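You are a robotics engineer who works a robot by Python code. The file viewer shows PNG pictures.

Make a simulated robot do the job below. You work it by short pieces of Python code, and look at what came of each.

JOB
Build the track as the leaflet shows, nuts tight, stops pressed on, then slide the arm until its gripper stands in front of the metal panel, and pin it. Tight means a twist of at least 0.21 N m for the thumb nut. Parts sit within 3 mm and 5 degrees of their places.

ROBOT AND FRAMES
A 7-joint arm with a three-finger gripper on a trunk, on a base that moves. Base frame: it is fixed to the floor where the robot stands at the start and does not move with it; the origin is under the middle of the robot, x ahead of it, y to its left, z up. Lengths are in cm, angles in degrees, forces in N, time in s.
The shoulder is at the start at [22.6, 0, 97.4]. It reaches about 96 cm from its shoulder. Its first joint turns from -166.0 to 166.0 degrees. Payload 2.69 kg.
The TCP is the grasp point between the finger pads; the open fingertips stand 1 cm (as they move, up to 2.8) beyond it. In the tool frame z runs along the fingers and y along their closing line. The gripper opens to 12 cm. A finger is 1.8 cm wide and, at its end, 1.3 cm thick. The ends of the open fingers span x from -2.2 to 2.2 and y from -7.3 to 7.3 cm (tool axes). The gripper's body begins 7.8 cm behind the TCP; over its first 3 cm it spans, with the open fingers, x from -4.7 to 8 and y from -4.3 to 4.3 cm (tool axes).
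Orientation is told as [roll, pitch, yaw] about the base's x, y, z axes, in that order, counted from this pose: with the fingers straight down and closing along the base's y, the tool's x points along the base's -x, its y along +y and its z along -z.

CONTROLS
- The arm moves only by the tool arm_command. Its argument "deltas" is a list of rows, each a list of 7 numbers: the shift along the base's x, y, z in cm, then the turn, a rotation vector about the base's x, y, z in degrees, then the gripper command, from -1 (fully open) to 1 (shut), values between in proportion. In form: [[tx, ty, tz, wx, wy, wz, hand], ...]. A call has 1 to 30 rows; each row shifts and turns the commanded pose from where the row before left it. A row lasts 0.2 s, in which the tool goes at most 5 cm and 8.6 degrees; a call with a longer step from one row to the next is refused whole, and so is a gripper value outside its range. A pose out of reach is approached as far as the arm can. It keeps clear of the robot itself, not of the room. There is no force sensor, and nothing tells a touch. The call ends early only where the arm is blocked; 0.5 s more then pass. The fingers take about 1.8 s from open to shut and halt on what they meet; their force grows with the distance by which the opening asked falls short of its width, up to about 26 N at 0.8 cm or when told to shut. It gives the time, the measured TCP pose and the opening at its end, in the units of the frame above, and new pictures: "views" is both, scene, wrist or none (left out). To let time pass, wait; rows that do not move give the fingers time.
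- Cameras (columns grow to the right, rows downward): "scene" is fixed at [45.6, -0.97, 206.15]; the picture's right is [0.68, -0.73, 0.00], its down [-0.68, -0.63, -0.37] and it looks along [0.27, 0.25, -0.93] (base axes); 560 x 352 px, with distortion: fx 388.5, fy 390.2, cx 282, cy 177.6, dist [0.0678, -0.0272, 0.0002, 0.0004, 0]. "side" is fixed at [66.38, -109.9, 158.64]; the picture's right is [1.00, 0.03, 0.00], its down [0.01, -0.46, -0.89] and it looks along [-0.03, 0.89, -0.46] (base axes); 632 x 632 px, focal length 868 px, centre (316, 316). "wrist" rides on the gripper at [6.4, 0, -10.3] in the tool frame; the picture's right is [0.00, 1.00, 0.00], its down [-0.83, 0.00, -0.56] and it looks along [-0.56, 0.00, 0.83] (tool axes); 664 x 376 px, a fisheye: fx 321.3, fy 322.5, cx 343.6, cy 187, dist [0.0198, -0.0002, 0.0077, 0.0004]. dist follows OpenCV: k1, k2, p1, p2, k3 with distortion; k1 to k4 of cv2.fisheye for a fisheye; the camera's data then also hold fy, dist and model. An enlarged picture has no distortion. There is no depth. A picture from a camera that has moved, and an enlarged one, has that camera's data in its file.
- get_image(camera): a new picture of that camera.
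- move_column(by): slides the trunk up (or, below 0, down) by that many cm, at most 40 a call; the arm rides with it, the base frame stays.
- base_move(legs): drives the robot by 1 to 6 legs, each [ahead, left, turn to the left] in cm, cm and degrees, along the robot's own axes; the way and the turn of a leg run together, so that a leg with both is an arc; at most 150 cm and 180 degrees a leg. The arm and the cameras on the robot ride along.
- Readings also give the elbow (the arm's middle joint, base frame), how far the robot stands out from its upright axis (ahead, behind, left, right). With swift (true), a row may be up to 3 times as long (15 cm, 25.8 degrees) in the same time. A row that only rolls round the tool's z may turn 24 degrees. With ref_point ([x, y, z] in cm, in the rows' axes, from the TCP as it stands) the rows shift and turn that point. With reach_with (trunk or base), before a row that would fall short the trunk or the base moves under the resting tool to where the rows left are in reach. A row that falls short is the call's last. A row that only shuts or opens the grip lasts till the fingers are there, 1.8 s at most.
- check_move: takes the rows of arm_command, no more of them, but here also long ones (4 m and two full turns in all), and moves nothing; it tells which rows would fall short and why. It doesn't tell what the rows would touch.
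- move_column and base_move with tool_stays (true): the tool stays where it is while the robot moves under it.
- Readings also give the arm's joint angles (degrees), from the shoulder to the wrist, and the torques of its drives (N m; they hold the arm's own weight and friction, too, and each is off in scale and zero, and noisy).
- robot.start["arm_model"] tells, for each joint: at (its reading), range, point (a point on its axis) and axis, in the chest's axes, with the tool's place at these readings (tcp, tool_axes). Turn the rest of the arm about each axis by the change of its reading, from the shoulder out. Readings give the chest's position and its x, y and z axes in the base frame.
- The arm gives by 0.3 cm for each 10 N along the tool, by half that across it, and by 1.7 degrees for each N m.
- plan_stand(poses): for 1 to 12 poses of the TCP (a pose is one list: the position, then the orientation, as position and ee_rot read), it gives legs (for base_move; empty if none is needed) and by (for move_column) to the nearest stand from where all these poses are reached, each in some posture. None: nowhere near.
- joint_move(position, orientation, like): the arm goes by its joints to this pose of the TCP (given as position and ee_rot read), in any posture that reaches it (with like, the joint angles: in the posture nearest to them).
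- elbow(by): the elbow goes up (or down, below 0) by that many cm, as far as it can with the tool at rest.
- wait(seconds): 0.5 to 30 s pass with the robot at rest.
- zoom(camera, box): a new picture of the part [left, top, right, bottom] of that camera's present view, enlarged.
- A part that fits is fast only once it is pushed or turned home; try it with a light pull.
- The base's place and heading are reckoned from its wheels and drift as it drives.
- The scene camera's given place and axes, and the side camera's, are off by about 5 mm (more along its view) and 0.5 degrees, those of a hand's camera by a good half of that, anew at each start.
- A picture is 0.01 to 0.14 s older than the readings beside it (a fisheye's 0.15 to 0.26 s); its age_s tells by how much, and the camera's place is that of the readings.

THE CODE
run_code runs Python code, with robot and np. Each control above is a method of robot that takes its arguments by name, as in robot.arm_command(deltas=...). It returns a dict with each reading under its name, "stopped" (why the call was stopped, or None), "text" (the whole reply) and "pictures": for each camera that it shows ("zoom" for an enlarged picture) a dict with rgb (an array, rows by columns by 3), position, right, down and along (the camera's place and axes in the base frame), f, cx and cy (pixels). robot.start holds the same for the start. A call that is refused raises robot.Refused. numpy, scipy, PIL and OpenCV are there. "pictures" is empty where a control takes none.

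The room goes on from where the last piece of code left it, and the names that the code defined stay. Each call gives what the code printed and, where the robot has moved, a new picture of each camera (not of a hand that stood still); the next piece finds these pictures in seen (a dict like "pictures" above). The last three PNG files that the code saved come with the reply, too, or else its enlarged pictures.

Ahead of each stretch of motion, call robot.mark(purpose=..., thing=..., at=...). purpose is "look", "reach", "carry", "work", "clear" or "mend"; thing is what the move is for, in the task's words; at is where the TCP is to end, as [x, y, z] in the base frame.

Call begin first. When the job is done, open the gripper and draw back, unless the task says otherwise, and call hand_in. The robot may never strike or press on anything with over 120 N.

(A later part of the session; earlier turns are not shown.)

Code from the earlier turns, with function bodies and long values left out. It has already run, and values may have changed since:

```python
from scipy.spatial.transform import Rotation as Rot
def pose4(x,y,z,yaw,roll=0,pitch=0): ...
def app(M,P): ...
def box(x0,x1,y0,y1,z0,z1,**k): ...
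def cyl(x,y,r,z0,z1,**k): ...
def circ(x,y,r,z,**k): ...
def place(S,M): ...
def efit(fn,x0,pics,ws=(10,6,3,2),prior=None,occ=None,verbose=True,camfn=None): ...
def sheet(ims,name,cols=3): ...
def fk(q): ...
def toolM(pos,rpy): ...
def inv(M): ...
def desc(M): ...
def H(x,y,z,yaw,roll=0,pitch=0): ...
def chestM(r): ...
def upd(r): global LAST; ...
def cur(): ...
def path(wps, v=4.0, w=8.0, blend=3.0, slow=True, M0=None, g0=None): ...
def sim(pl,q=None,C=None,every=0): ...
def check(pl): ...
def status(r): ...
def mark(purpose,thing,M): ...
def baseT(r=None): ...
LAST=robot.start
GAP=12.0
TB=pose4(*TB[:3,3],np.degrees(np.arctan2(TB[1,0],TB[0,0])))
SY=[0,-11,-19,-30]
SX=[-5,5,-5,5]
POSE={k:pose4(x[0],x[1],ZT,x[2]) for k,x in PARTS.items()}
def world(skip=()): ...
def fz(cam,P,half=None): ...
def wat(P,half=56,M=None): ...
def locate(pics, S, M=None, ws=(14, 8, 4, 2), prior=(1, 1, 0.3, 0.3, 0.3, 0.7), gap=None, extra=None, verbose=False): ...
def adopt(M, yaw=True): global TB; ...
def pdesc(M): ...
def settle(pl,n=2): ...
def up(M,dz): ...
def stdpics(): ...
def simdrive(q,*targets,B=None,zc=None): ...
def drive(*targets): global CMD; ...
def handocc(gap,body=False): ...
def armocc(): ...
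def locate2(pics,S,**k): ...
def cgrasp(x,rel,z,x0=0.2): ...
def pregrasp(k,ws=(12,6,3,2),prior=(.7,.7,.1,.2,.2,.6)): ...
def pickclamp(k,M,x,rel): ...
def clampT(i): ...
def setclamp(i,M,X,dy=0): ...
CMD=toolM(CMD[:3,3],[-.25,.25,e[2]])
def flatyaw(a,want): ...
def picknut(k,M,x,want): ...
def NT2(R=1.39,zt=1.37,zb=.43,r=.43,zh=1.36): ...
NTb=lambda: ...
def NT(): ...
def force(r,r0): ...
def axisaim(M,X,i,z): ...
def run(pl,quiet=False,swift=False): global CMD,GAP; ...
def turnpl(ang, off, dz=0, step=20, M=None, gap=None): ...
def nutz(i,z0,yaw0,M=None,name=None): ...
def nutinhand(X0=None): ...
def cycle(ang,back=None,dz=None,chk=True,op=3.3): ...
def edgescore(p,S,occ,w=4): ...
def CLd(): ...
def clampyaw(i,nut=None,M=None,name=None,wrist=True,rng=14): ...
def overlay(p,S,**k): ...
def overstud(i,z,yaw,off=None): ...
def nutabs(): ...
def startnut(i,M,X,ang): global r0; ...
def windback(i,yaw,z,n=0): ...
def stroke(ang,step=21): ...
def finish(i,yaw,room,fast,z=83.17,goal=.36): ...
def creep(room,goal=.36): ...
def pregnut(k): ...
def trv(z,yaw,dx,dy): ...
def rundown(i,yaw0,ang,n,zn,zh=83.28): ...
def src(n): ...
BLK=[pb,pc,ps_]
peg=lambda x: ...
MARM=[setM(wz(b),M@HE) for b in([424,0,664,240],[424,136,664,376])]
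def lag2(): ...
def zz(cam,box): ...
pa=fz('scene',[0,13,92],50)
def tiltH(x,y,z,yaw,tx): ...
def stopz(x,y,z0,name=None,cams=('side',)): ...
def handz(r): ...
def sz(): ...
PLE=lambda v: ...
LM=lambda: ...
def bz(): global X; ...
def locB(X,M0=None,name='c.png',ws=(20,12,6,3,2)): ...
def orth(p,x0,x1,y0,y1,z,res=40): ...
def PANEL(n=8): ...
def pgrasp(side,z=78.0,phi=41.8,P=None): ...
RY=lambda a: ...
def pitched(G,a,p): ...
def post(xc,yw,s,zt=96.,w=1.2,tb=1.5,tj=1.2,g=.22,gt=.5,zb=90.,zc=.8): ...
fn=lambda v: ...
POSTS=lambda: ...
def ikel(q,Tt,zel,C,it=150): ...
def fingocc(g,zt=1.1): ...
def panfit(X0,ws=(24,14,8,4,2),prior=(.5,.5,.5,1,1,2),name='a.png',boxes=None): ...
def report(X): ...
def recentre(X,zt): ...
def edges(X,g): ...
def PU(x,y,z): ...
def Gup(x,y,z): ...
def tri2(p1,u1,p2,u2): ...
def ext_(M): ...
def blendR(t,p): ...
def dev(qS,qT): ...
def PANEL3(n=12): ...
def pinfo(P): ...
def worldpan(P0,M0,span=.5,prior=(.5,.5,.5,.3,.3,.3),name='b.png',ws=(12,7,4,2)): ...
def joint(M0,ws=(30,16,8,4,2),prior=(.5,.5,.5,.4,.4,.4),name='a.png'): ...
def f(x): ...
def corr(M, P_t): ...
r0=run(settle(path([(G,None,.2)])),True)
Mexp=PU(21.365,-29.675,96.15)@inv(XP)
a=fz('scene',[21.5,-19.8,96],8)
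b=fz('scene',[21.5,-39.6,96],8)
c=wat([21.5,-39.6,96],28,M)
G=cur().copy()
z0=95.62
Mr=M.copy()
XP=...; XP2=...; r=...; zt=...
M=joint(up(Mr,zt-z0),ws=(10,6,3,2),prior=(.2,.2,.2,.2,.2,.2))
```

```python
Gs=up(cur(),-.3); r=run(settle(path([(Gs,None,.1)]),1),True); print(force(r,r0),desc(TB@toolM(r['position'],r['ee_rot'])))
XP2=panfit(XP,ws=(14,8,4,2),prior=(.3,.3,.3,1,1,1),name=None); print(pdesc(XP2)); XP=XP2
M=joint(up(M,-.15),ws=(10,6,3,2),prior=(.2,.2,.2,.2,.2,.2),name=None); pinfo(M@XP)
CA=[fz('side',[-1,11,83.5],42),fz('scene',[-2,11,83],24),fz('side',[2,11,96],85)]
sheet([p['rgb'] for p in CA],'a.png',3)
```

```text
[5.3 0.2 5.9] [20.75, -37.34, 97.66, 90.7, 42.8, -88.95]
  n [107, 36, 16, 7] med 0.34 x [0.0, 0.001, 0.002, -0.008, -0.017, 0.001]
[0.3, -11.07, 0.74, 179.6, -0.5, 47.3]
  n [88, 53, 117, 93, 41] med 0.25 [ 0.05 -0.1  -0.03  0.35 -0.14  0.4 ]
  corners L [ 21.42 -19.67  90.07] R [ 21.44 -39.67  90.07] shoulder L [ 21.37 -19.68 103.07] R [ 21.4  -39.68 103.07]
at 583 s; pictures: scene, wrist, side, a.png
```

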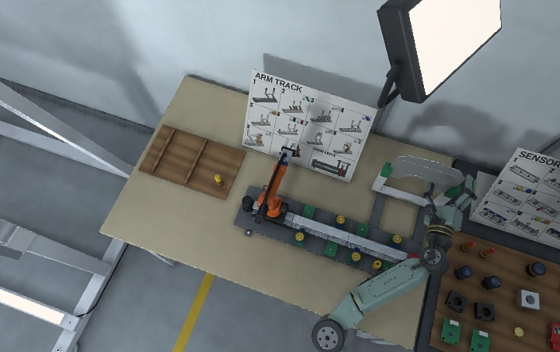

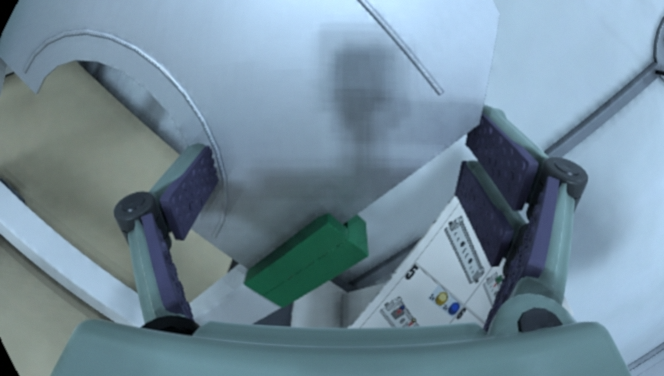

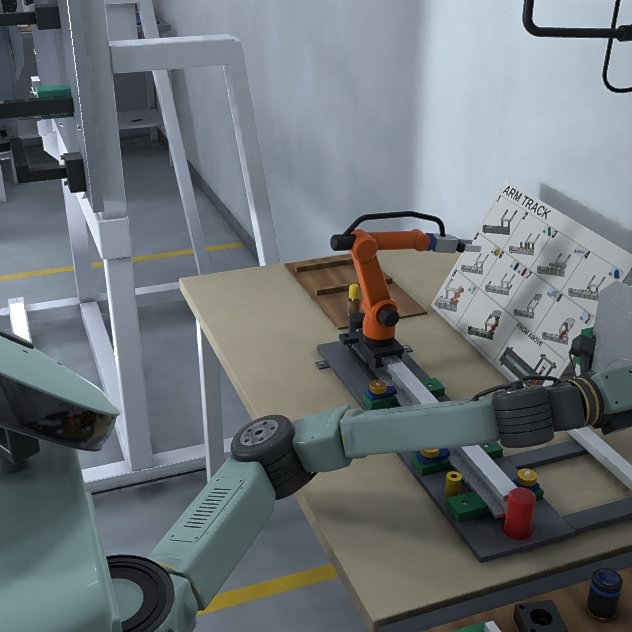

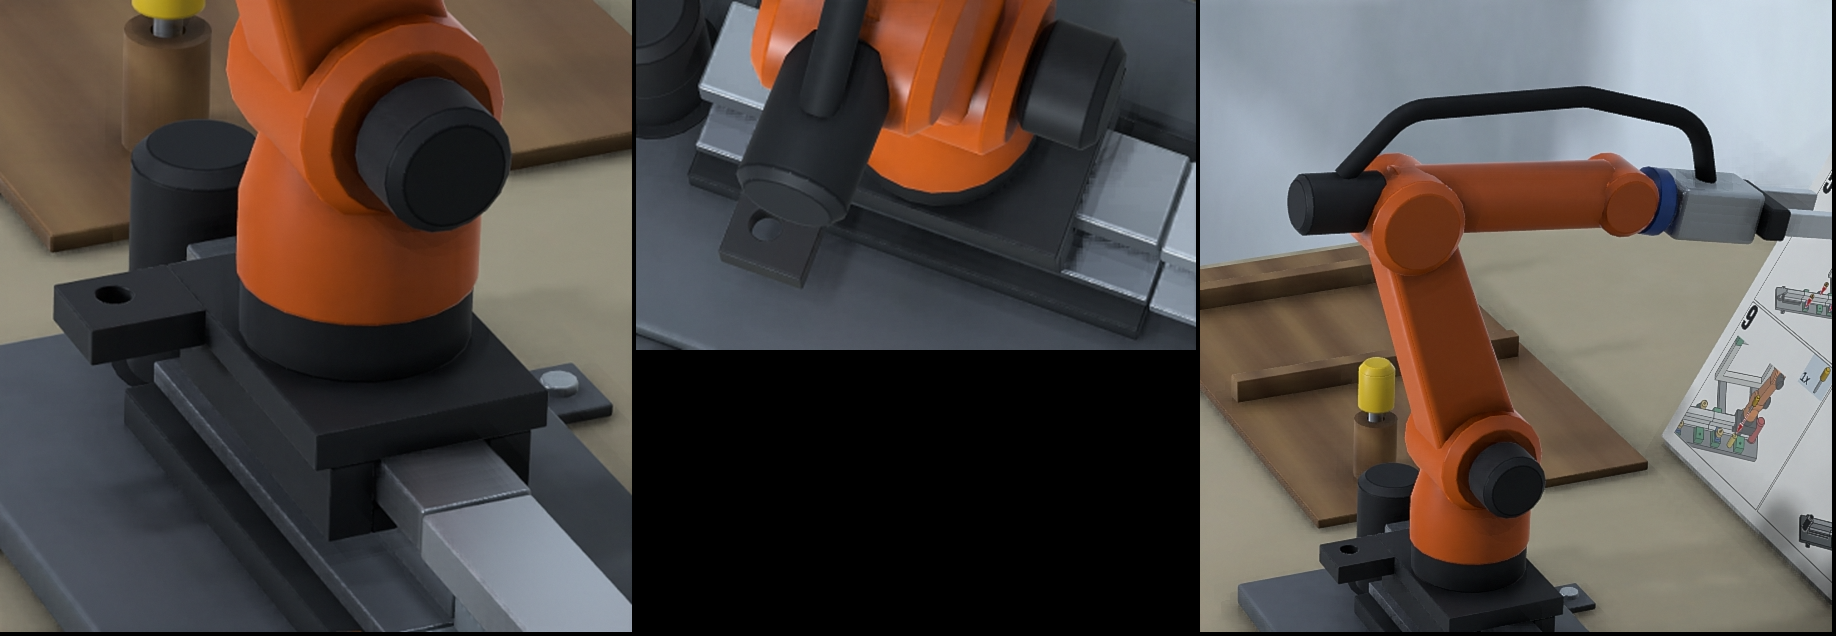

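```python
POSE['panel']=M@XP
MY=np.array([[1,0,0,0],[0,0,1,0],[0,-1,0,0],[0,0,0,1.]])   # local z -> world y
def cyly(x,z,r,y0,y1,**k): return place([cyl(x,-z,r,y0,y1,**k)],MY)
def carriage(v):
    ym,w,L,z0,z1,xl,yl,hx,hy,rh,rb,zb=v
    return [box(-w,w,ym-L,ym+L,z0,z1),box(xl,-w,ym+yl,ym+L,z0,z1),circ(hx,ym+hy,rh,z1+.001),cyl(0,ym,rb,z1,zb,e='vb'),box(-2.4,-1.45,ym-L+.02,ym+L-.02,80.1,z0,occ=1)]
occ=[dict(cyl(0,11.1,2.8,84.6,92.3),occ=1),dict(box(-9.4,3,8.7,13.5,92,108),occ=1)]+[dict(s,occ=1) for s in cyly(0,89.8,1.75,5.6,9)]
pp=CA[:2]+[BLK[1]]
v=efit(carriage,[11.1,2.7,4.6,82.1,83.06,-6.0,2.2,-4.77,3.4,.45,2.65,84.6],pp,ws=(24,14,8,4,2),occ=occ,prior=[.3,.3,.3,.2,.2,.3,.3,.2,.2,.1,.2,.01]); VC=v
sheet([overlay(p,carriage(v),crop=False,size=560,occ=occ) for p in pp],'a.png',3)
```

```text
n [205, 25, 194] med 0.41 x [10.95, 3.028, 4.49, 82.117, 83.063, -6.01, 2.008, -4.854, 3.51, 0.436, 2.78, 84.6]
at 583 s; pictures: a.png
```

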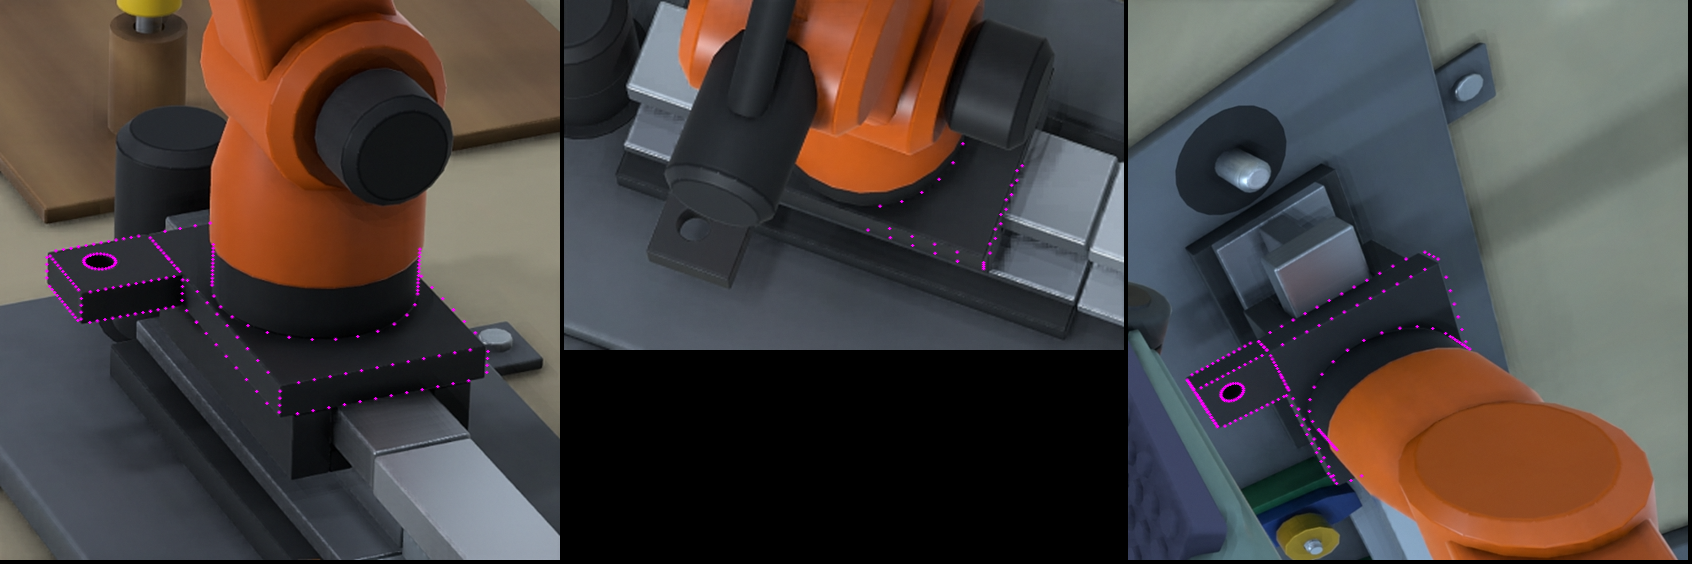

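```python
YM=10.95
ua=np.degrees(np.arctan2(-3.6,12.0)); UA=np.eye(4); UA[:3,:3]=RY(ua); UA[:3,3]=[0,0,89.9]
def modelS(ym):
    T=pose4(0,ym,0,0); fa=np.eye(4); fa[:3,:3]=RY(7.5); fa[:3,3]=[-3.6,0,101.9]
    return place([cyl(0,0,2.8,83.06,88.5)]+cyly(0,89.9,2.6,-2.65,2.65)+cyly(0,89.9,1.7,-5.0,-2.6)+place([box(-1.9,1.9,-1.8,1.8,0,12.5)],UA)+cyly(-3.6,101.9,2.3,-2.5,2.5)+place([box(-6,-2,-1.65,1.65,-1.2,2.1),box(0,14,-1.8,1.8,-1.8,1.8)],fa),T)
sheet([overlay(CA[2],modelS(YM),crop=False,size=630),overlay(MARM[1],modelS(YM),crop=False,size=630),overlay(pa,modelS(YM),crop=False,size=630)],'a.png',3)
def sdbox(P,lo,hi):
    c=(np.array(lo)+hi)/2; h=(np.array(hi)-lo)/2; q=np.abs(P-c)-h; return np.linalg.norm(np.maximum(q,0),axis=1)+np.minimum(q.max(1),0)
def sdcyl(P,ax,c,r,a,b):
    o=[i for i in range(3) if i!=ax]; q=np.stack([np.linalg.norm(P[:,o]-c,axis=1)-r,np.abs(P[:,ax]-(a+b)/2)-(b-a)/2],1); return np.linalg.norm(np.maximum(q,0),axis=1)+np.minimum(q.max(1),0)
def sdmodel(P,ym):
    Q=P-[0,ym,0]; fa=np.eye(4); fa[:3,:3]=RY(7.5); fa[:3,3]=[-3.6,0,101.9]; U=app(inv(UA),Q); F=app(inv(fa),Q)
    return dict(base=sdcyl(Q,2,[0,0],2.8,83,88.5),sh=sdcyl(Q,1,[0,89.9],2.6,-2.65,2.65),mot=sdcyl(Q,1,[0,89.9],1.7,-5,0),upper=sdbox(U,[-1.9,-1.8,0],[1.9,1.8,12.5]),elb=sdcyl(Q,1,[-3.6,101.9],2.3,-2.5,2.5),rear=sdbox(F,[-6,-1.65,-1.2],[-2,1.65,2.1]),fore=sdbox(F,[0,-2.2,-2],[23,2.2,2]),cable=sdbox(Q,[-7.3,-.7,103],[12,.7,107.7]),plate=sdbox(Q,[-3.03,-4.5,80],[3.03,4.5,83.06]),lug=sdbox(Q,[-6,2,82.1],[-3,4.5,83.06]),
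      nuts=np.min([sdcyl(P,2,[x,y],1.45,77,81.45) for x,y in zip(SX,SY)],0),rail=sdbox(P,[-1.4,-34,77],[1.4,18,82]),stops=np.minimum(sdcyl(P,2,[0,20.22],1.8,77,83.45),sdcyl(P,2,[0,-36],1.8,77,83.45)),table=sdbox(P,[-24.8,-120,70],[44,72,76]))
def bxp(lo,hi,st=.45):
    g=[np.linspace(a,b,max(2,int(np.ceil((b-a)/st))+1)) for a,b in zip(lo,hi)]; P=np.stack(np.meshgrid(*g,indexing='ij'),-1).reshape(-1,3)
    return P[(np.isclose(P,lo)|np.isclose(P,hi)).any(1)]
def handpts(g):
    h=g/2; tip=2.8-(5.92-np.sqrt(5.92**2-(h-1.75)**2))+.12; k=tip-4.9; L=[]
    for s,w in((-1,.92),(1,2.2)):
        y0,y1=sorted([s*h,s*(h+1.3)]); L.append(bxp([-w,y0,k],[w,y1,tip],.3))
        for t in np.linspace(0,1,9):
            yc=s*((h+.9)*(1-t)+2.65*t); L.append(bxp([-w,yc-.95,k*(1-t)-8.3*t-.9],[w,yc+.95,k*(1-t)-8.3*t+.9],.9))
    a=np.linspace(0,2*np.pi,36,endpoint=False)
    body=np.concatenate([bxp([-4.7,-4.4,-16],[3.2,4.4,-7.8],.8)]+[np.stack([5.3*np.cos(a),5.3*np.sin(a),0*a+z],1) for z in np.arange(-29,-16,1.)])
    return dict(fing=np.concatenate(L),body=body,cam=bxp([3,-1.9,-16],[8.2,1.9,-8.2],.8))
def hclear(G,g,ym,skip=()):
    out=[]
    for n,P in handpts(g).items():
        D=sdmodel(app(G,P),ym); out+=[(round(float(d.min()),2),n,k) for k,d in D.items() if (n,k) not in skip]
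    return sorted(out)[:4]
def lean(p,yaw,az,th,back=0):
    # hand leaning th degrees toward azimuth az; the tool point 'back' beyond the TCP is at p
    G=H(0,0,0,yaw); ax=np.array([-np.sin(np.radians(az)),np.cos(np.radians(az)),0]); G[:3,:3]=Rot.from_rotvec(ax*np.radians(th)).as_matrix()@G[:3,:3]; G[:3,3]=np.array(p,float)-G[:3,2]*back; return G
print('cage');
for th in(55,60,65,70):
    for z in(85.6,86): print(th,z,hclear(lean([0,YM,z],0,180,th,1.8),6.0,YM,[('fing','base')]))
print('push')
for th,az,yaw,g,y in((60,180,0,0,15.1),(45,180,0,0,15.1),(45,150,-30,0,15.2),(45,150,150,0,15.2),(30,180,0,12,21.1),(40,180,180,12,21.1)):
    print(th,az,yaw,g,hclear(lean([0,y,86],yaw,az,th,1.5 if g<5 else 0),g,YM,[('fing','base')]))
```

```text
cage
55 85.6 [(-0.01, 'fing', 'sh'), (0.17, 'fing', 'plate'), (0.9, 'fing', 'mot'), (0.94, 'fing', 'upper')]
55 86 [(-0.01, 'fing', 'sh'), (0.57, 'fing', 'plate'), (0.58, 'fing', 'mot'), (0.9, 'fing', 'upper')]
60 85.6 [(0.14, 'fing', 'plate'), (0.14, 'fing', 'sh'), (1.05, 'fing', 'upper'), (1.1, 'fing', 'mot')]
60 86 [(0.14, 'fing', 'sh'), (0.54, 'fing', 'plate'), (0.76, 'fing', 'mot'), (1.02, 'fing', 'upper')]
65 85.6 [(0.13, 'fing', 'plate'), (0.14, 'fing', 'sh'), (1.19, 'fing', 'rail'), (1.22, 'fing', 'upper')]
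65 86 [(0.14, 'fing', 'sh'), (0.53, 'fing', 'plate'), (0.91, 'fing', 'mot'), (1.15, 'fing', 'upper')]
70 85.6 [(0.14, 'fing', 'plate'), (0.3, 'fing', 'sh'), (1.2, 'fing', 'rail'), (1.21, 'fing', 'lug')]
70 86 [(0.29, 'fing', 'sh'), (0.54, 'fing', 'plate'), (1.04, 'fing', 'mot'), (1.21, 'fing', 'upper')]
push
60 180 0 0 [(0.02, 'fing', 'sh'), (0.46, 'fing', 'plate'), (1.16, 'fing', 'upper'), (1.52, 'fing', 'rail')]
45 180 0 0 [(-0.57, 'fing', 'sh'), (-0.51, 'body', 'upper'), (-0.29, 'body', 'rear'), (0.33, 'fing', 'upper')]
45 150 -30 0 [(0.45, 'fing', 'sh'), (0.58, 'fing', 'plate'), (1.21, 'body', 'upper'), (1.63, 'fing', 'rail')]
45 150 150 0 [(-0.2, 'fing', 'sh'), (0.57, 'fing', 'plate'), (1.08, 'fing', 'upper'), (1.13, 'cam', 'elb')]
30 180 0 12 [(-0.35, 'fing', 'sh'), (0.5, 'fing', 'upper'), (1.51, 'fing', 'plate'), (2.3, 'fing', 'mot')]
40 180 180 12 [(-0.35, 'fing', 'sh'), (0.5, 'fing', 'upper'), (0.67, 'fing', 'plate'), (1.73, 'fing', 'rail')]
at 583 s; pictures: a.png
```

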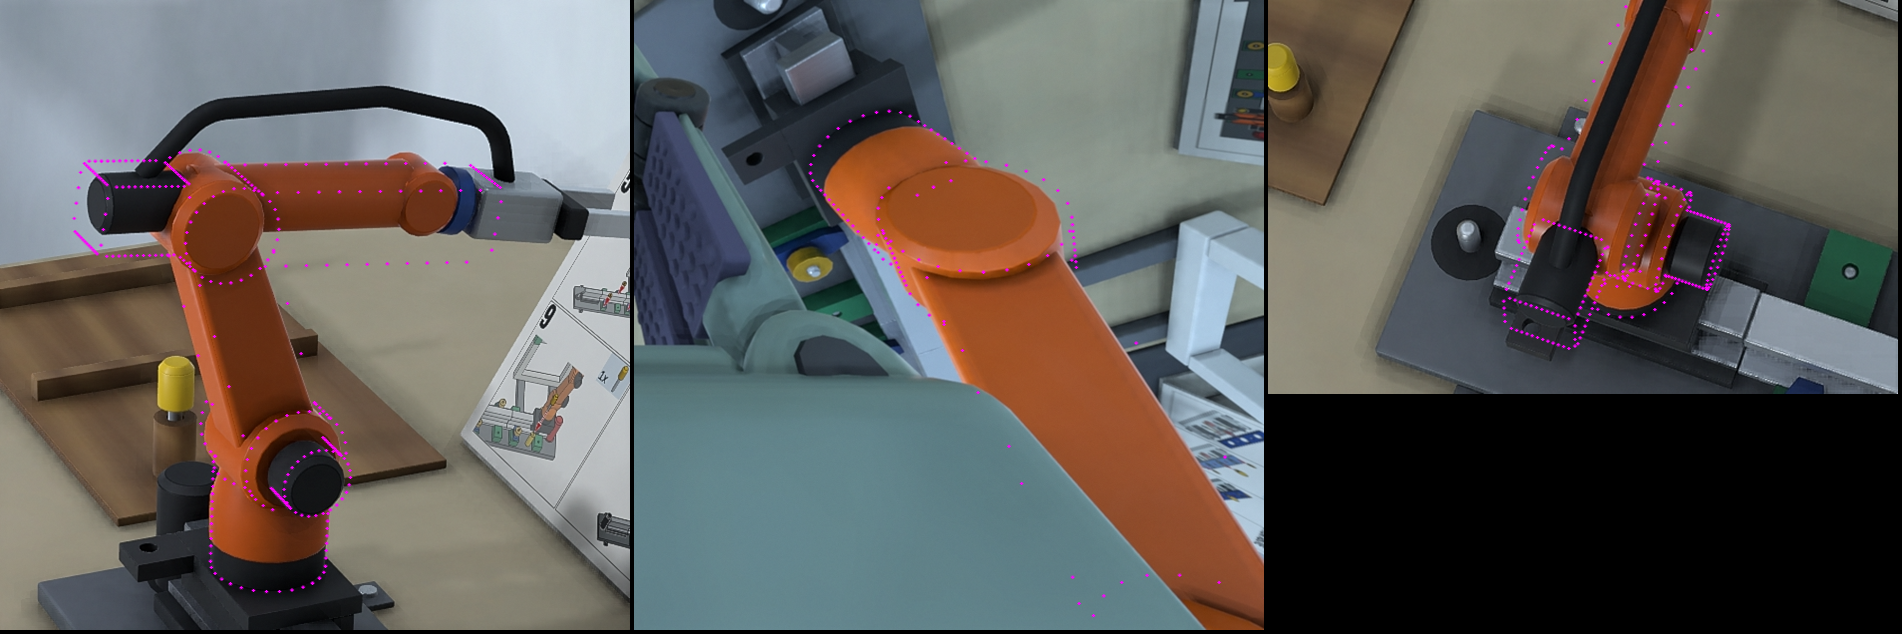

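```python
YF=-29.65
def pushpose(ym,th=35,z=84.9,gap=0.0):
    G=lean([0,ym+6,z],180,90,th,2.6)
    P=app(G,handpts(0)['fing']); d=sdmodel(P,ym)['base'].min(); G[1,3]-=d-gap; return G
for th in(25,30,35,40): G=pushpose(YM,th); print('push',th,desc(G)[:3],hclear(G,0,YM,[('fing','base')]))
res_=[]
for th in(35,40,45,50,55):
  for az in(100,110,120,130,140,150,160):
    for back in(2.0,):
        w=min(hclear(lean([-4.82,-26.15,z],az,az,th,back),2.0,YF)[0] for z in(85.0,87,89.9)); w2=min(hclear(lean([-4.82,-26.15,z],az,az,th,back),3.2,YF)[0] for z in(85.0,87))
        res_.append((min(w,w2),th,az,back))
res_.sort(reverse=True)
for r_ in res_[:10]: print(r_)
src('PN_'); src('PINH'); print(pdesc(POSE['pin']))
```

```text
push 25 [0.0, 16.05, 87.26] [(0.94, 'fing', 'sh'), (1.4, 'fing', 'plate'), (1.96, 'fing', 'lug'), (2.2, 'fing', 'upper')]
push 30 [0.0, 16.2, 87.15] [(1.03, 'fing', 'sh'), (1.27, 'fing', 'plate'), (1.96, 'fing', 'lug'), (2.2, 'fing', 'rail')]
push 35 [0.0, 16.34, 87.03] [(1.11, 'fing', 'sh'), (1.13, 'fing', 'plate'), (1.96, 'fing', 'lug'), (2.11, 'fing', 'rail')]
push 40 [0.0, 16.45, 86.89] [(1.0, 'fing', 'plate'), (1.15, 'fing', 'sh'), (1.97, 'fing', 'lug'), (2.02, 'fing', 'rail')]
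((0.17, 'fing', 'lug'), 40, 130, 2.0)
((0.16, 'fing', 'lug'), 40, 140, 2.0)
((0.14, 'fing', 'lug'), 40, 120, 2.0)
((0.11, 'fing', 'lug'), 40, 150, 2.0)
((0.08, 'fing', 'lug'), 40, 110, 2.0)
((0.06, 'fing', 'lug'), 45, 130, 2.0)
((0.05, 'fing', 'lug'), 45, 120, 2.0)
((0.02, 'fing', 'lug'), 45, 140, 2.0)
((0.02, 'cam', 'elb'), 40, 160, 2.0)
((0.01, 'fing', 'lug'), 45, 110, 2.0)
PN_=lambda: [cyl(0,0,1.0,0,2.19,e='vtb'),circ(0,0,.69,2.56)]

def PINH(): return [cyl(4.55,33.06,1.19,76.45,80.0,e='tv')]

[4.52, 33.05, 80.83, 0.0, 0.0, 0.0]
at 583 s; pictures: none, as the robot has not moved
```

```python
q0=np.array(LAST['joint angles']); C0=TB@chestM(LAST); Gr=up(cur(),.2)
def sh_(G,dx=0,dy=0,dz=0): N=G.copy(); N[:3,3]+=[dx,dy,dz]; return N
for b in[(-76,-8),(-78,-4)]:
    YM=10.95; print(b)
    pl1=path([(sh_(Gr,-3),12,.5),(sh_(Gr,-9),12)],M0=Gr,g0=12); q=sim(pl1,q0,C0); C1=up(C0,18); M1=up(pl1[-1][0],18)
    B=baseT(); Tt=lean([B[0,3]+54,B[1,3]+22,94],180,90,15)
    pl2=path([(Tt,3)],M0=M1,g0=12); q=sim(pl2,q,C1); C2=simdrive(q,(*b,0),zc=C1[2,3]); M2=C2@fk(q)[0]
    G=pushpose(YM); pl3=path([(sh_(G,-12,9,4),0),(sh_(G,0,4,2),0),(sh_(G,0,1,0),0)],M0=M2,g0=3); q=sim(pl3,q,C2); print(min(hclear(p,g,YM)[0] for p,g in pl3[::2]+pl3[-1:]))
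    YM=YF
    pl4=path([(pushpose(YF),0)],M0=pl3[-1][0],g0=0); q=sim(pl4,q,C2)
    Gk=lean([4.52,33.05,82.7],150,150,40,2.0); Gq=lean([-4.82,-26.15,85],130,130,40,2.0)
    pl5=path([(sh_(pushpose(YF),0,5,3),0),(sh_(Gk,-4,-6,9),3.5),(sh_(Gk,-2,1.2,3),3.5),(Gk,3.5)],M0=pl4[-1][0],g0=0); q=sim(pl5,q,C2)
    pl6=path([(up(Gk,6),None),(sh_(Gq,-2,8,6.5),None),(up(Gq,5),None),(Gq,None)],M0=Gk); q=sim(pl6,q,C2)
YM=10.95
```

```text
(-76, -8)
 sim rows 10 q [ -59.   95.   65.  109.  152.   56. -111.] elbow [-35. -13.  84.] err 0.01 worst (7.0, 'hand', 'posts', 0) end (15.9, 'hand', 'posts')
 sim rows 14 q [-98.  99.  66. 112.  57. 103. -23.] elbow [-57.  -7. 104.] err 0.01 worst (22.6, 'hand', 'posts', 0) end (25.9, 'hand', 'model')
 drive worst (4.8, 'hand', 'model', array([-76., -13.,   0.])) hand [-22.26, 13.63, 94.0, 15.0, 0.0, 179.75]
 sim rows 10 q [-64.  91.  76.  57.  61. 105.  -1.] elbow [-34.  23.  99.] err 0.0 worst (5.5, 'hand', 'model', 9) end (5.5, 'hand', 'model')
(1.0, 'fing', 'base')
 sim rows 12 q [-44.  93.  79.  94.  64.  73. -49.] elbow [-25.  14. 100.] err 0.0 worst (4.5, 'hand', 'model', 11) end (4.5, 'hand', 'model')
 sim rows 19 q [-75.  82.  67.  59.  79.  79.  49.] elbow [-41.  26.  94.] err 0.01 worst (5.5, 'hand', 'model', 0) end (25.0, 'hand', 'leaflet')
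 sim rows 20 q [-54.  91.  78. 125.  98.  62. -25.] elbow [-30.  19.  99.] err 0.0 worst (2.2, 'hand', 'model', 17) end (2.7, 'hand', 'model')
(-78, -4)
 sim rows 10 q [ -59.   95.   65.  109.  152.   56. -111.] elbow [-35. -13.  84.] err 0.01 worst (7.0, 'hand', 'posts', 0) end (15.9, 'hand', 'posts')
 sim rows 14 q [-98.  99.  66. 112.  57. 103. -23.] elbow [-57.  -7. 104.] err 0.01 worst (22.6, 'hand', 'posts', 0) end (25.9, 'hand', 'model')
 drive worst (6.5, 'hand', 'model', array([-78., -14.,   0.])) hand [-24.26, 17.63, 94.0, 15.0, 0.0, 179.75]
 sim rows 10 q [-61.  92.  77.  59.  60. 102.  -5.] elbow [-35.  26.  99.] err 0.0 worst (5.5, 'hand', 'model', 9) end (5.5, 'hand', 'model')
(1.0, 'fing', 'base')
 sim rows 12 q [-37.  94.  81.  88.  64.  72. -50.] elbow [-25.  15. 100.] err 0.0 worst (4.5, 'hand', 'model', 11) end (4.5, 'hand', 'model')
 sim rows 19 q [-75.  82.  69.  65.  79.  76.  43.] elbow [-43.  30.  94.] err 0.01 worst (5.5, 'hand', 'model', 0) end (25.0, 'hand', 'leaflet')
 sim rows 20 q [-47.  94.  81. 120.  99.  60. -28.] elbow [-28.  20. 100.] err 0.0 worst (2.2, 'hand', 'model', 17) end (2.7, 'hand', 'model')
at 583 s; pictures: none, as the robot has not moved
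```

```python
pl1=settle(path([(sh_(Gr,-3),12,.4),(sh_(Gr,-9),12)],M0=Gr,g0=12),1)
mark('clear','metal panel',pl1[-1][0]); run([(Gr,GAP),(Gr,12)],True); run(pl1)
P0=POSE['panel']; pics=[fz('scene',app(P0,[6,7,0]),32),fz('scene',app(P0,[6,-7,0]),32),fz('side',app(P0,[8,9,0]),50)]
sheet([overlay(p,place(PANEL(14),PU(21.375,-29.69,90.07))+POSTS(),crop=False,size=560) for p in pics],'a.png',3)
```

```text
t 586.5 stop None read [11.66, -37.39, 97.73, 90.8, 42.8, -88.95] cmd [11.69, -37.34, 98.07, 90.81, 42.74, -89.0] gap 11.97 
  q [-59.4, 94.9, 65.9, 109.1, 152.5, 55.9, -112.1] tq [0.74, 15.85, -10.52, -0.48, 1.15, -0.78, 0.02] elbow [-35. -13.  84.] chestz 79.48 (15.9, 'hand', 'posts')
at 586 s; pictures: scene, wrist, side, a.png
```

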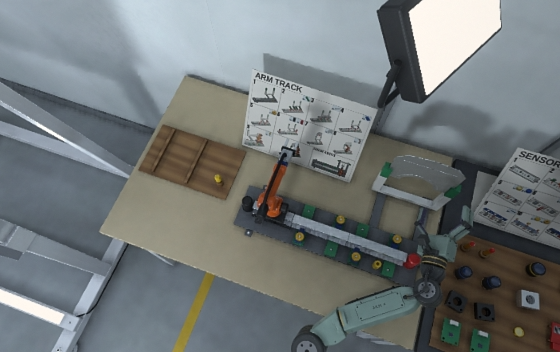

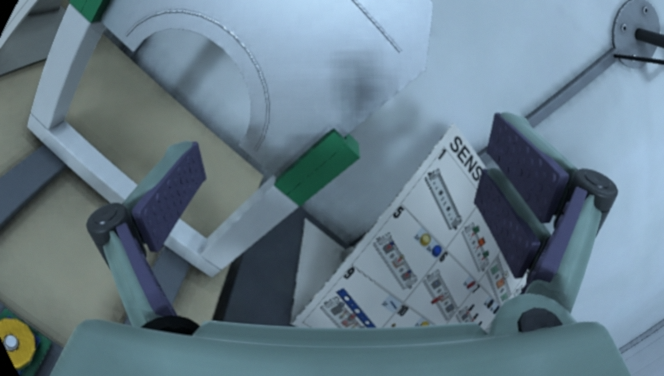

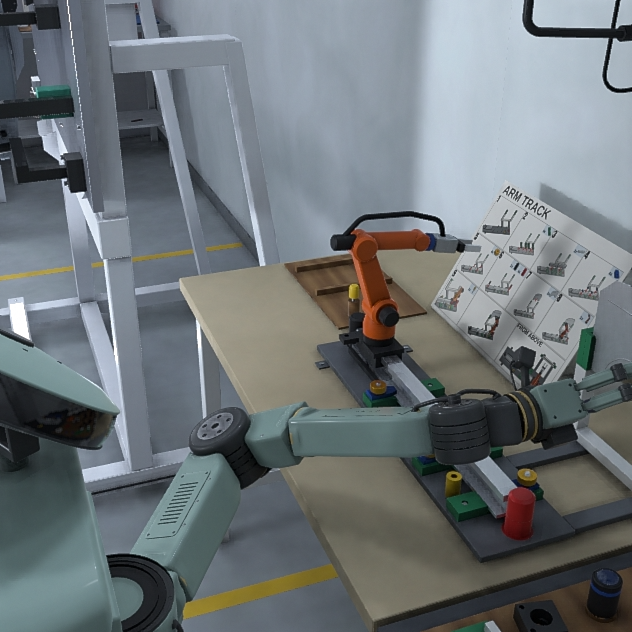

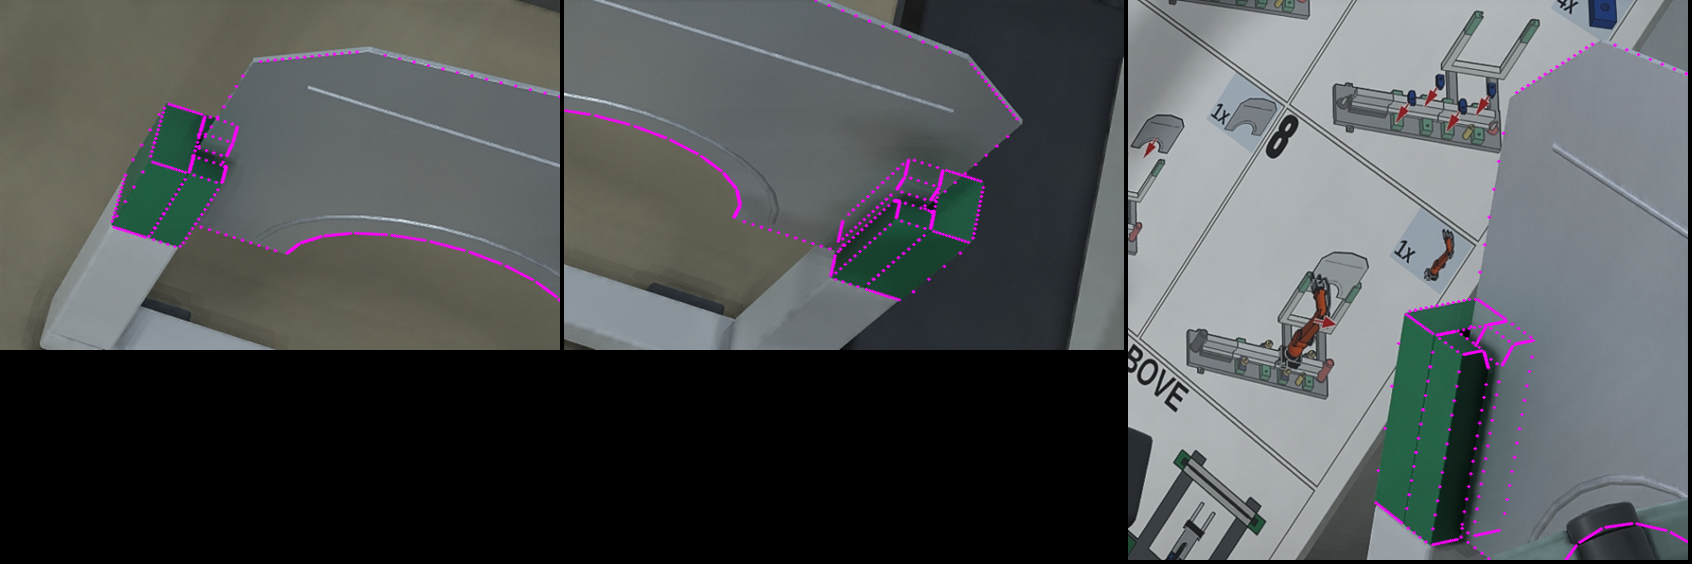

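```python
POSE['panel']=PU(21.375,-29.69,90.07)
mark('reach','model arm',pushpose(YM))
c0=LAST['chest position'][2]; r=upd(robot.move_column(by=18)); dzc=r['chest position'][2]-c0; CMD=up(CMD,18 if abs(dzc-18)<.4 else dzc); print(dzc,r['stopped']); status(r)
B=baseT(); Tt=lean([B[0,3]+54,B[1,3]+22,94],180,90,15)
pl2=path([(Tt,3)]); q=sim(pl2); check(pl2); run(pl2); simdrive(np.array(LAST['joint angles']),(-78,-4,0))
drive((-78,-4,0))
G=pushpose(YM); pl3=settle(path([(sh_(G,-12,9.5,4.5),0),(sh_(G,-1,5,2.5),0),(sh_(G,0,3,1),0)])); sim(pl3); print(min(hclear(p,g,YM)[0] for p,g in pl3))
```

```text
17.89 None
 t 589.4 stop None read [11.69, -37.4, 115.59, 90.8, 42.9, -88.85] cmd [11.69, -37.34, 116.07, 90.81, 42.74, -89.0] gap 11.97 
  q [-59.6, 95.4, 65.8, 109.0, 152.1, 55.8, -112.2] tq [0.53, 15.7, -11.0, -0.66, 1.17, -0.76, 0.04] elbow [-35. -13. 102.] chestz 97.37 (21.7, 'hand', 'posts')
 sim rows 14 q [-98. 100.  66. 112.  57. 103. -22.] elbow [-58.  -7. 105.] err 0.01 worst (22.6, 'hand', 'posts', 0) end (25.9, 'hand', 'model')
 check: every row is in reach
 t 592.7 stop None read [-24.33, -20.89, 93.73, 14.8, 0.1, 179.85] cmd [-24.39, -20.76, 94.0, 15.0, 0.0, 180.0] gap 3.0 
  q [-99.2, 101.0, 67.4, 112.7, 56.2, 100.8, -21.3] tq [0.33, 13.84, -8.81, -1.98, -0.48, -0.08, -0.02] elbow [-58.  -7. 106.] chestz 97.37 (26.3, 'hand', 'model')
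 drive worst (6.5, 'hand', 'model', array([-78., -14.,   0.])) hand [-24.31, 17.44, 93.56, 14.78, 0.13, 179.53]
 base [-77.7   -4.39] -0.05 None
 t 596.3 stop None read [-23.98, 17.37, 93.7, 14.7, 0.0, 179.55] cmd [-23.98, 17.37, 94.0, 15.0, 0.0, 179.55] gap 3.0 
  q [-99.1, 101.1, 67.4, 112.6, 56.2, 100.9, -21.4] tq [0.23, 13.54, -8.58, -1.48, -0.33, -0.2, -0.06] elbow [-58.  31. 105.] chestz 97.44 (9.1, 'hand', 'model')
 sim rows 12 q [-61.  94.  78.  55.  58. 103.  -2.] elbow [-35.  26. 100.] err 0.01 worst (7.5, 'hand', 'model', 9) end (7.5, 'hand', 'model')
(1.66, 'fing', 'stops')
at 596 s; pictures: scene, wrist, side
```

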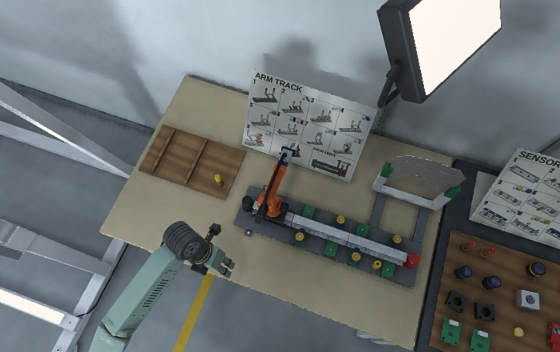

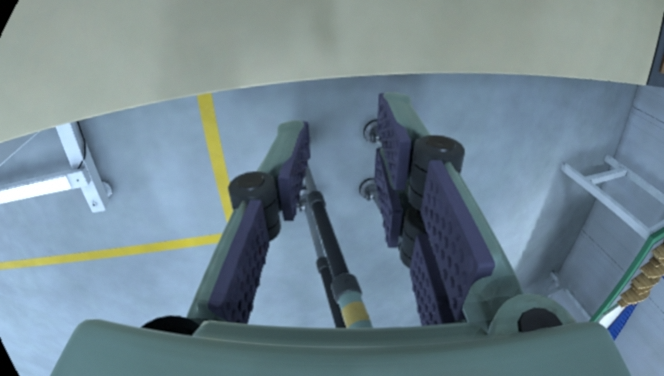

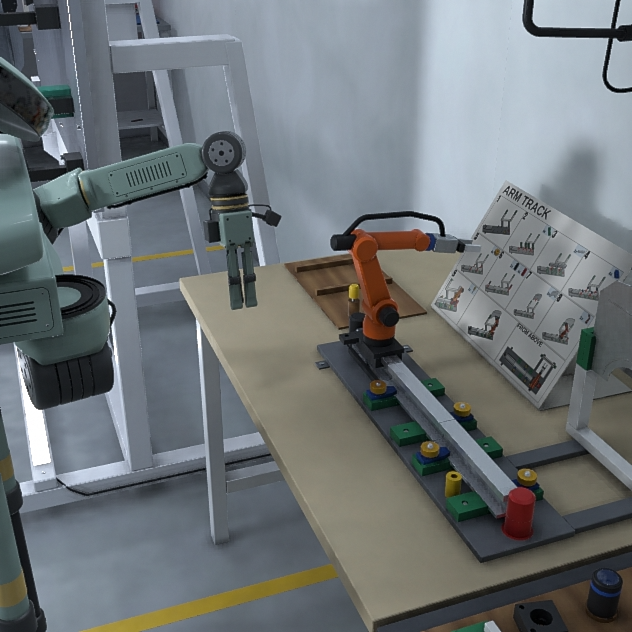

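```python
mark('reach','model arm',pushpose(YM)); run(pl3)
def CAR(ym): v=VC.copy(); v[0]=ym; return carriage(v)
def MOCC(ym): return [dict(s,occ=1) for s in modelS(ym)]
def W2(ym,skip=()): return [s for s in world(skip)]+CAR(ym)+MOCC(ym)+LM()[1:3]
def loc2(ym,M0=None,ws=(40,25,14,8,4,2),prior=(1.5,1.5,.2,.2,.2,1),extra=None,name='c.png',skip=()):
    M,pics,S=locate(stdpics(),W2(ym,skip),M=M0,ws=ws,prior=prior,extra=extra)
    occ=place(handocc(LAST['finger_gap'])+(extra or []),M); sheet([overlay(p,S,crop=False,size=420,occ=occ) for p in pics],name,3); return M
M=loc2(YM); print(desc(M),desc(cur()))
```

```text
t 599.0 stop None read [-0.03, 19.31, 87.88, 34.5, 0.1, -179.85] cmd [0.0, 19.34, 88.03, 35.0, 0.0, 180.0] gap 0.01 
  q [-61.6, 95.6, 82.2, 55.7, 54.8, 100.8, -1.1] tq [-0.07, 20.52, -8.63, 0.96, -0.94, -0.16, -0.04] elbow [-35.  26. 101.] chestz 97.39 (7.4, 'hand', 'model')
  loc n [105, 31, 99, 87, 0, 53] med 0.62 dx [0.26 0.58 0.   0.33 0.04 0.38] -> [0.26, 19.92, 88.03, 34.67, -0.04, -179.62]
[0.26, 19.92, 88.03, 34.67, -0.04, -179.62] [0.0, 19.34, 88.03, 35.0, 0.0, 180.0]
at 599 s; pictures: scene, wrist, side, c.png
```

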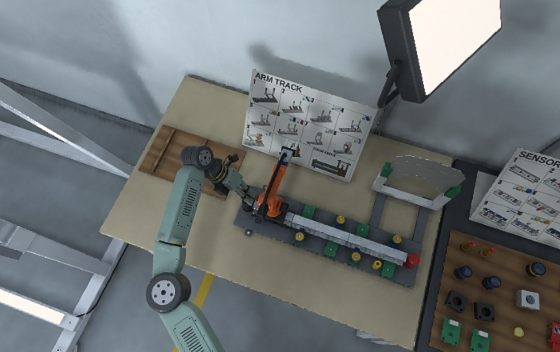

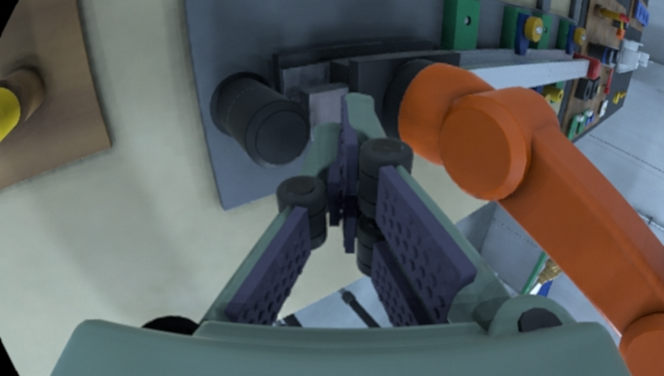

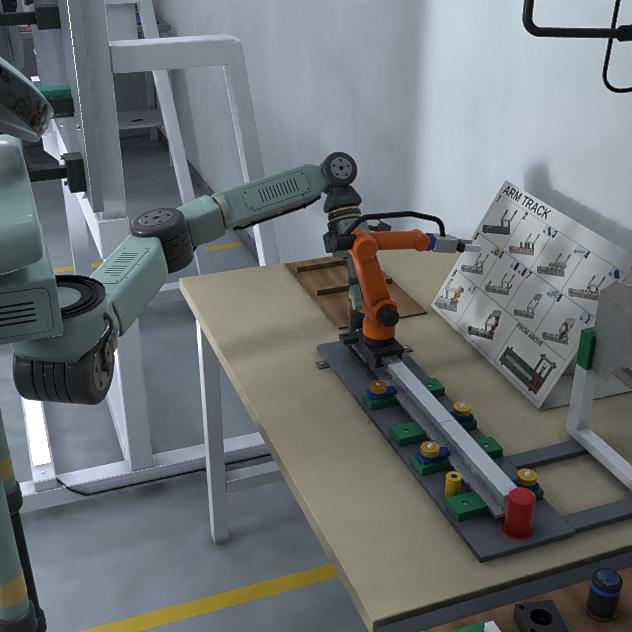

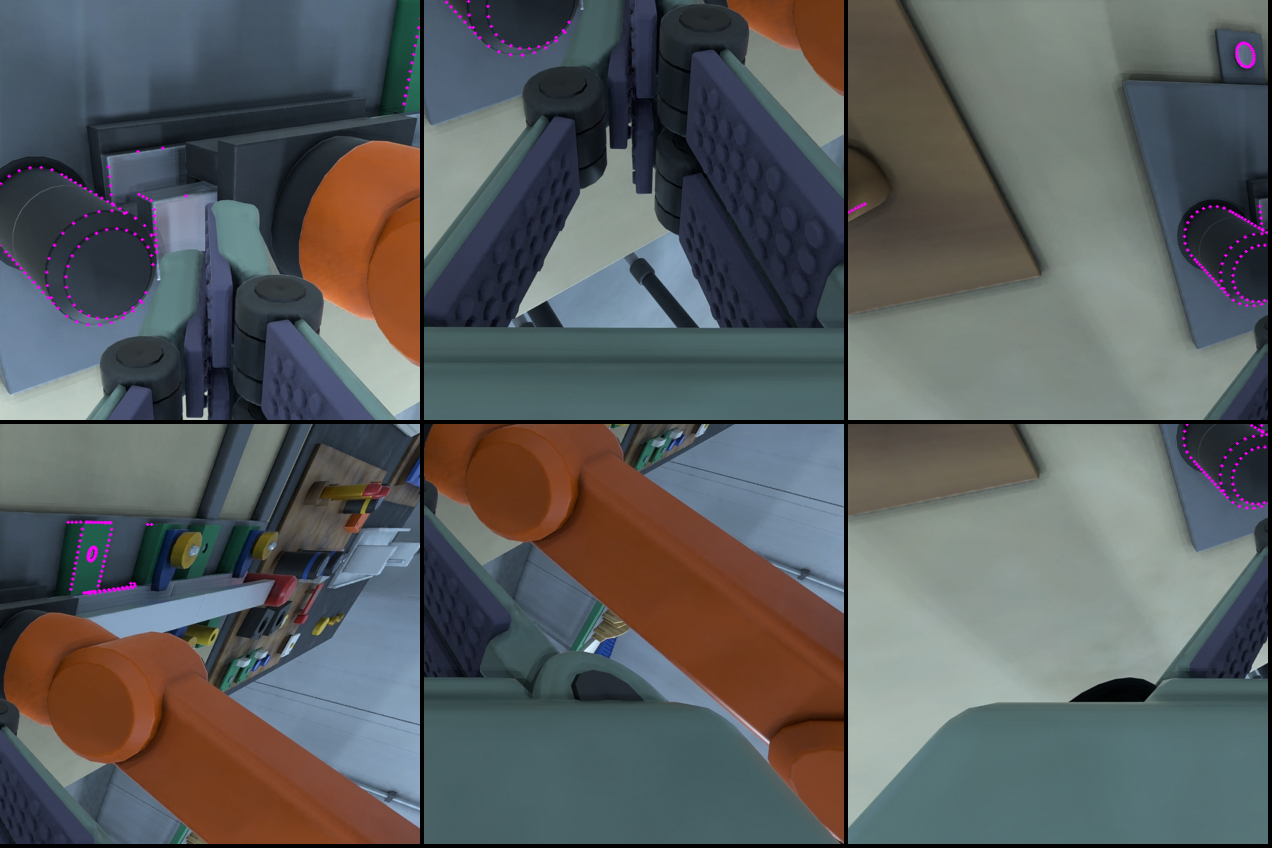

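```python
adopt(M); G=pushpose(YM,z=84.6); print(hclear(G,0,YM,[('fing','base')]))
r0=run(settle(path([(sh_(G,0,.6,0),0,.5)]),1),True)
mark('work','model arm',pushpose(YF,z=84.6))
def carY(y0,name='a.png',span=(0,)):
    global YM
    c=[-2,y0,83]; pics=[fz('side',c,55),fz('scene',c,28)]; best=None
    for d in span:
        occ=MOCC(y0+d)[1:]+place(handocc(LAST['finger_gap']),cur())+armocc()+[dict(cyl(0,-36,1.8,77,83.45),occ=1)]
        fn=lambda x: place(CAR(0),pose4(x[0],x[1],x[2],0)); x=efit(fn,[0,y0+d,0],pics,ws=(16,8,4,2),occ=occ,prior=[.1,.5,.05],verbose=False)
        sc=np.concatenate([edgescore(p,fn(x),occ) for p in pics]).mean()
        if best is None or sc<best[0]: best=(sc,x,occ)
    sc,x,occ=best
    if name: sheet([overlay(p,fn(x),crop=False,size=560,occ=occ) for p in pics],name,2)
    print('  carriage',x.round(2),round(sc,2)); YM=x[1]; return x[1]
r=run(settle(path([(sh_(G,0,-5,0),0,.22)]),1),True); print(force(r,r0),desc(TB@toolM(r['position'],r['ee_rot']))[:3],desc(cur())[:3]); GP=G
carY(5.95,span=(0,.4,.8))
```

```text
[(0.86, 'fing', 'plate'), (1.28, 'fing', 'sh'), (1.7, 'fing', 'lug'), (1.81, 'fing', 'rail')]
[-1.2  5.9  4.1] [-0.03, 11.59, 86.51] [0.0, 11.34, 86.73]
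  carriage [-0.05  6.5  -0.03] 0.93
at 607 s; pictures: scene, wrist, side, a.png
```

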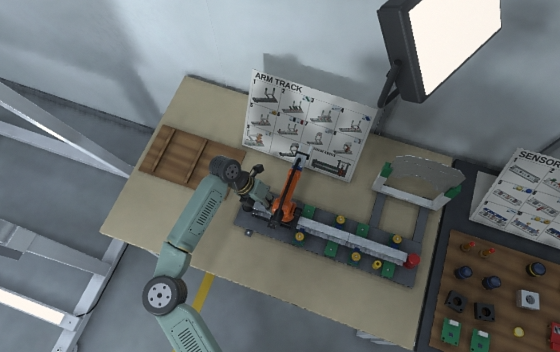

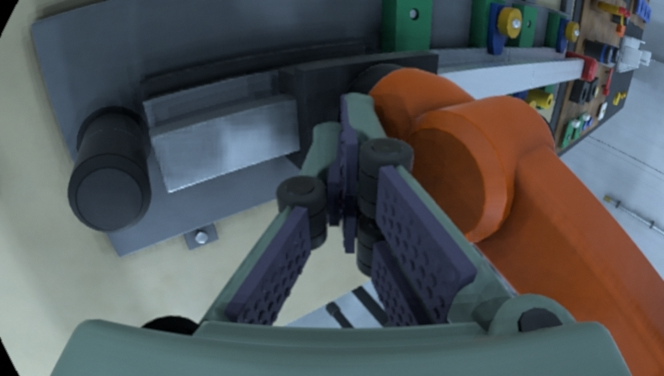

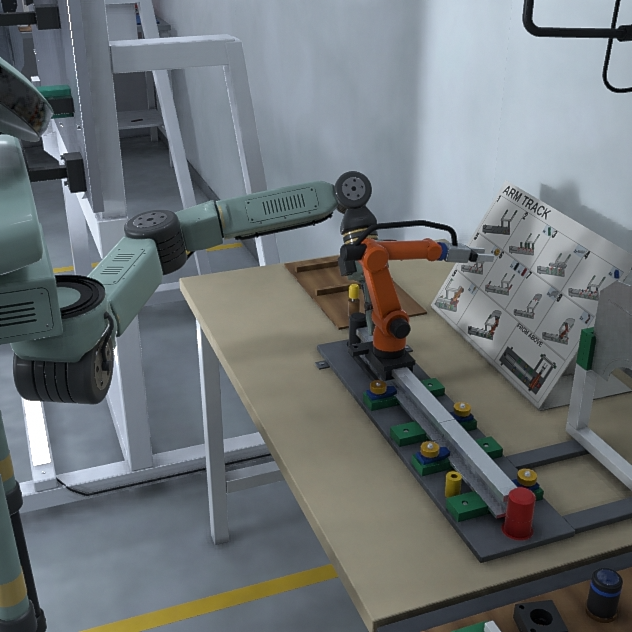

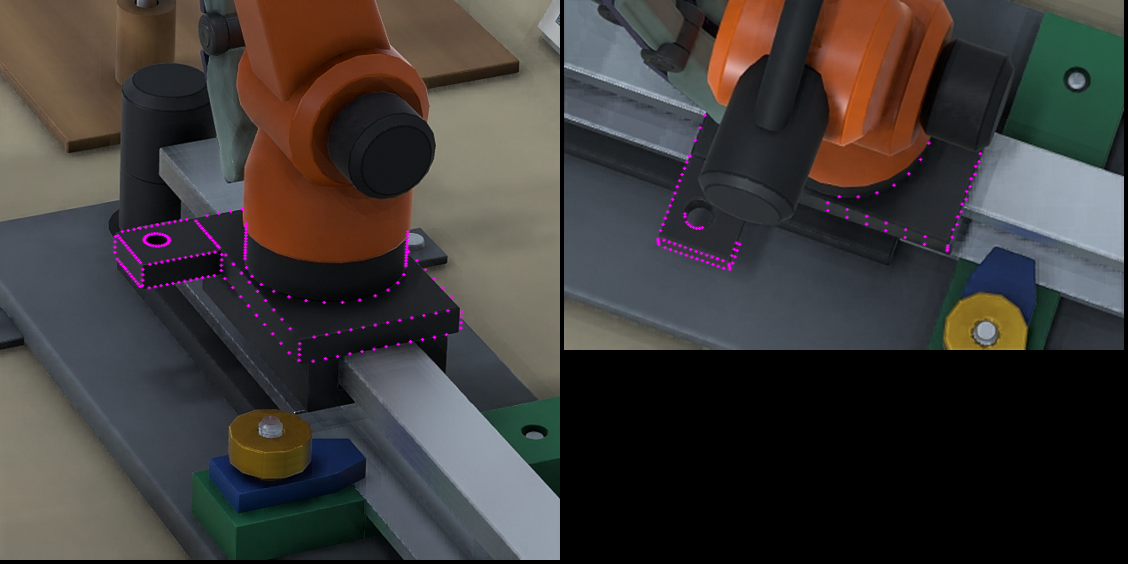

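```python
def at(ym): return sh_(GP,0,ym-.55-10.95,0)
pl=settle(path([(at(-9),0,.45),(at(-11.1),0,.2)],blend=1),0); sim(pl); r=run(pl,True); F=force(r,r0); print(F,desc(TB@toolM(r['position'],r['ee_rot']))[:3],desc(cur())[:3])
y=carY(-11.1,name='b.png',span=(0,.4)); assert y<-10.7
pl=settle(path([(at(-26.5),0,.45),(at(-28.7),0,.25)],blend=1),1); sim(pl); r=run(pl,True); F=force(r,r0); print(F,desc(TB@toolM(r['position'],r['ee_rot']))[:3],desc(cur())[:3]); r1=r
y=carY(-28.7,span=(-.4,0,.4))
```

```text
sim rows 46 q [-56.  96.  84.  88.  54.  77. -32.] elbow [-32.  24. 101.] err 0.0 worst (-5.7, 'wrist', 'model', 32) end (-4.6, 'wrist', 'model')
[-3.   6.1  3.1] [0.19, -6.24, 86.46] [0.0, -6.26, 86.73]
  carriage [ -0.1  -11.33  -0.06] 0.72
 sim rows 45 q [-38.  99.  86.  90.  58.  67. -48.] elbow [-25.  16. 103.] err 0.0 worst (-5.6, 'wrist', 'model', 32) end (-4.6, 'wrist', 'model')
[-4.   7.6  4.1] [0.21, -23.61, 86.55] [0.0, -23.86, 86.73]
  carriage [ -0.08 -28.79  -0.06] 0.89
at 627 s; pictures: scene, wrist, side, b.png, a.png
```

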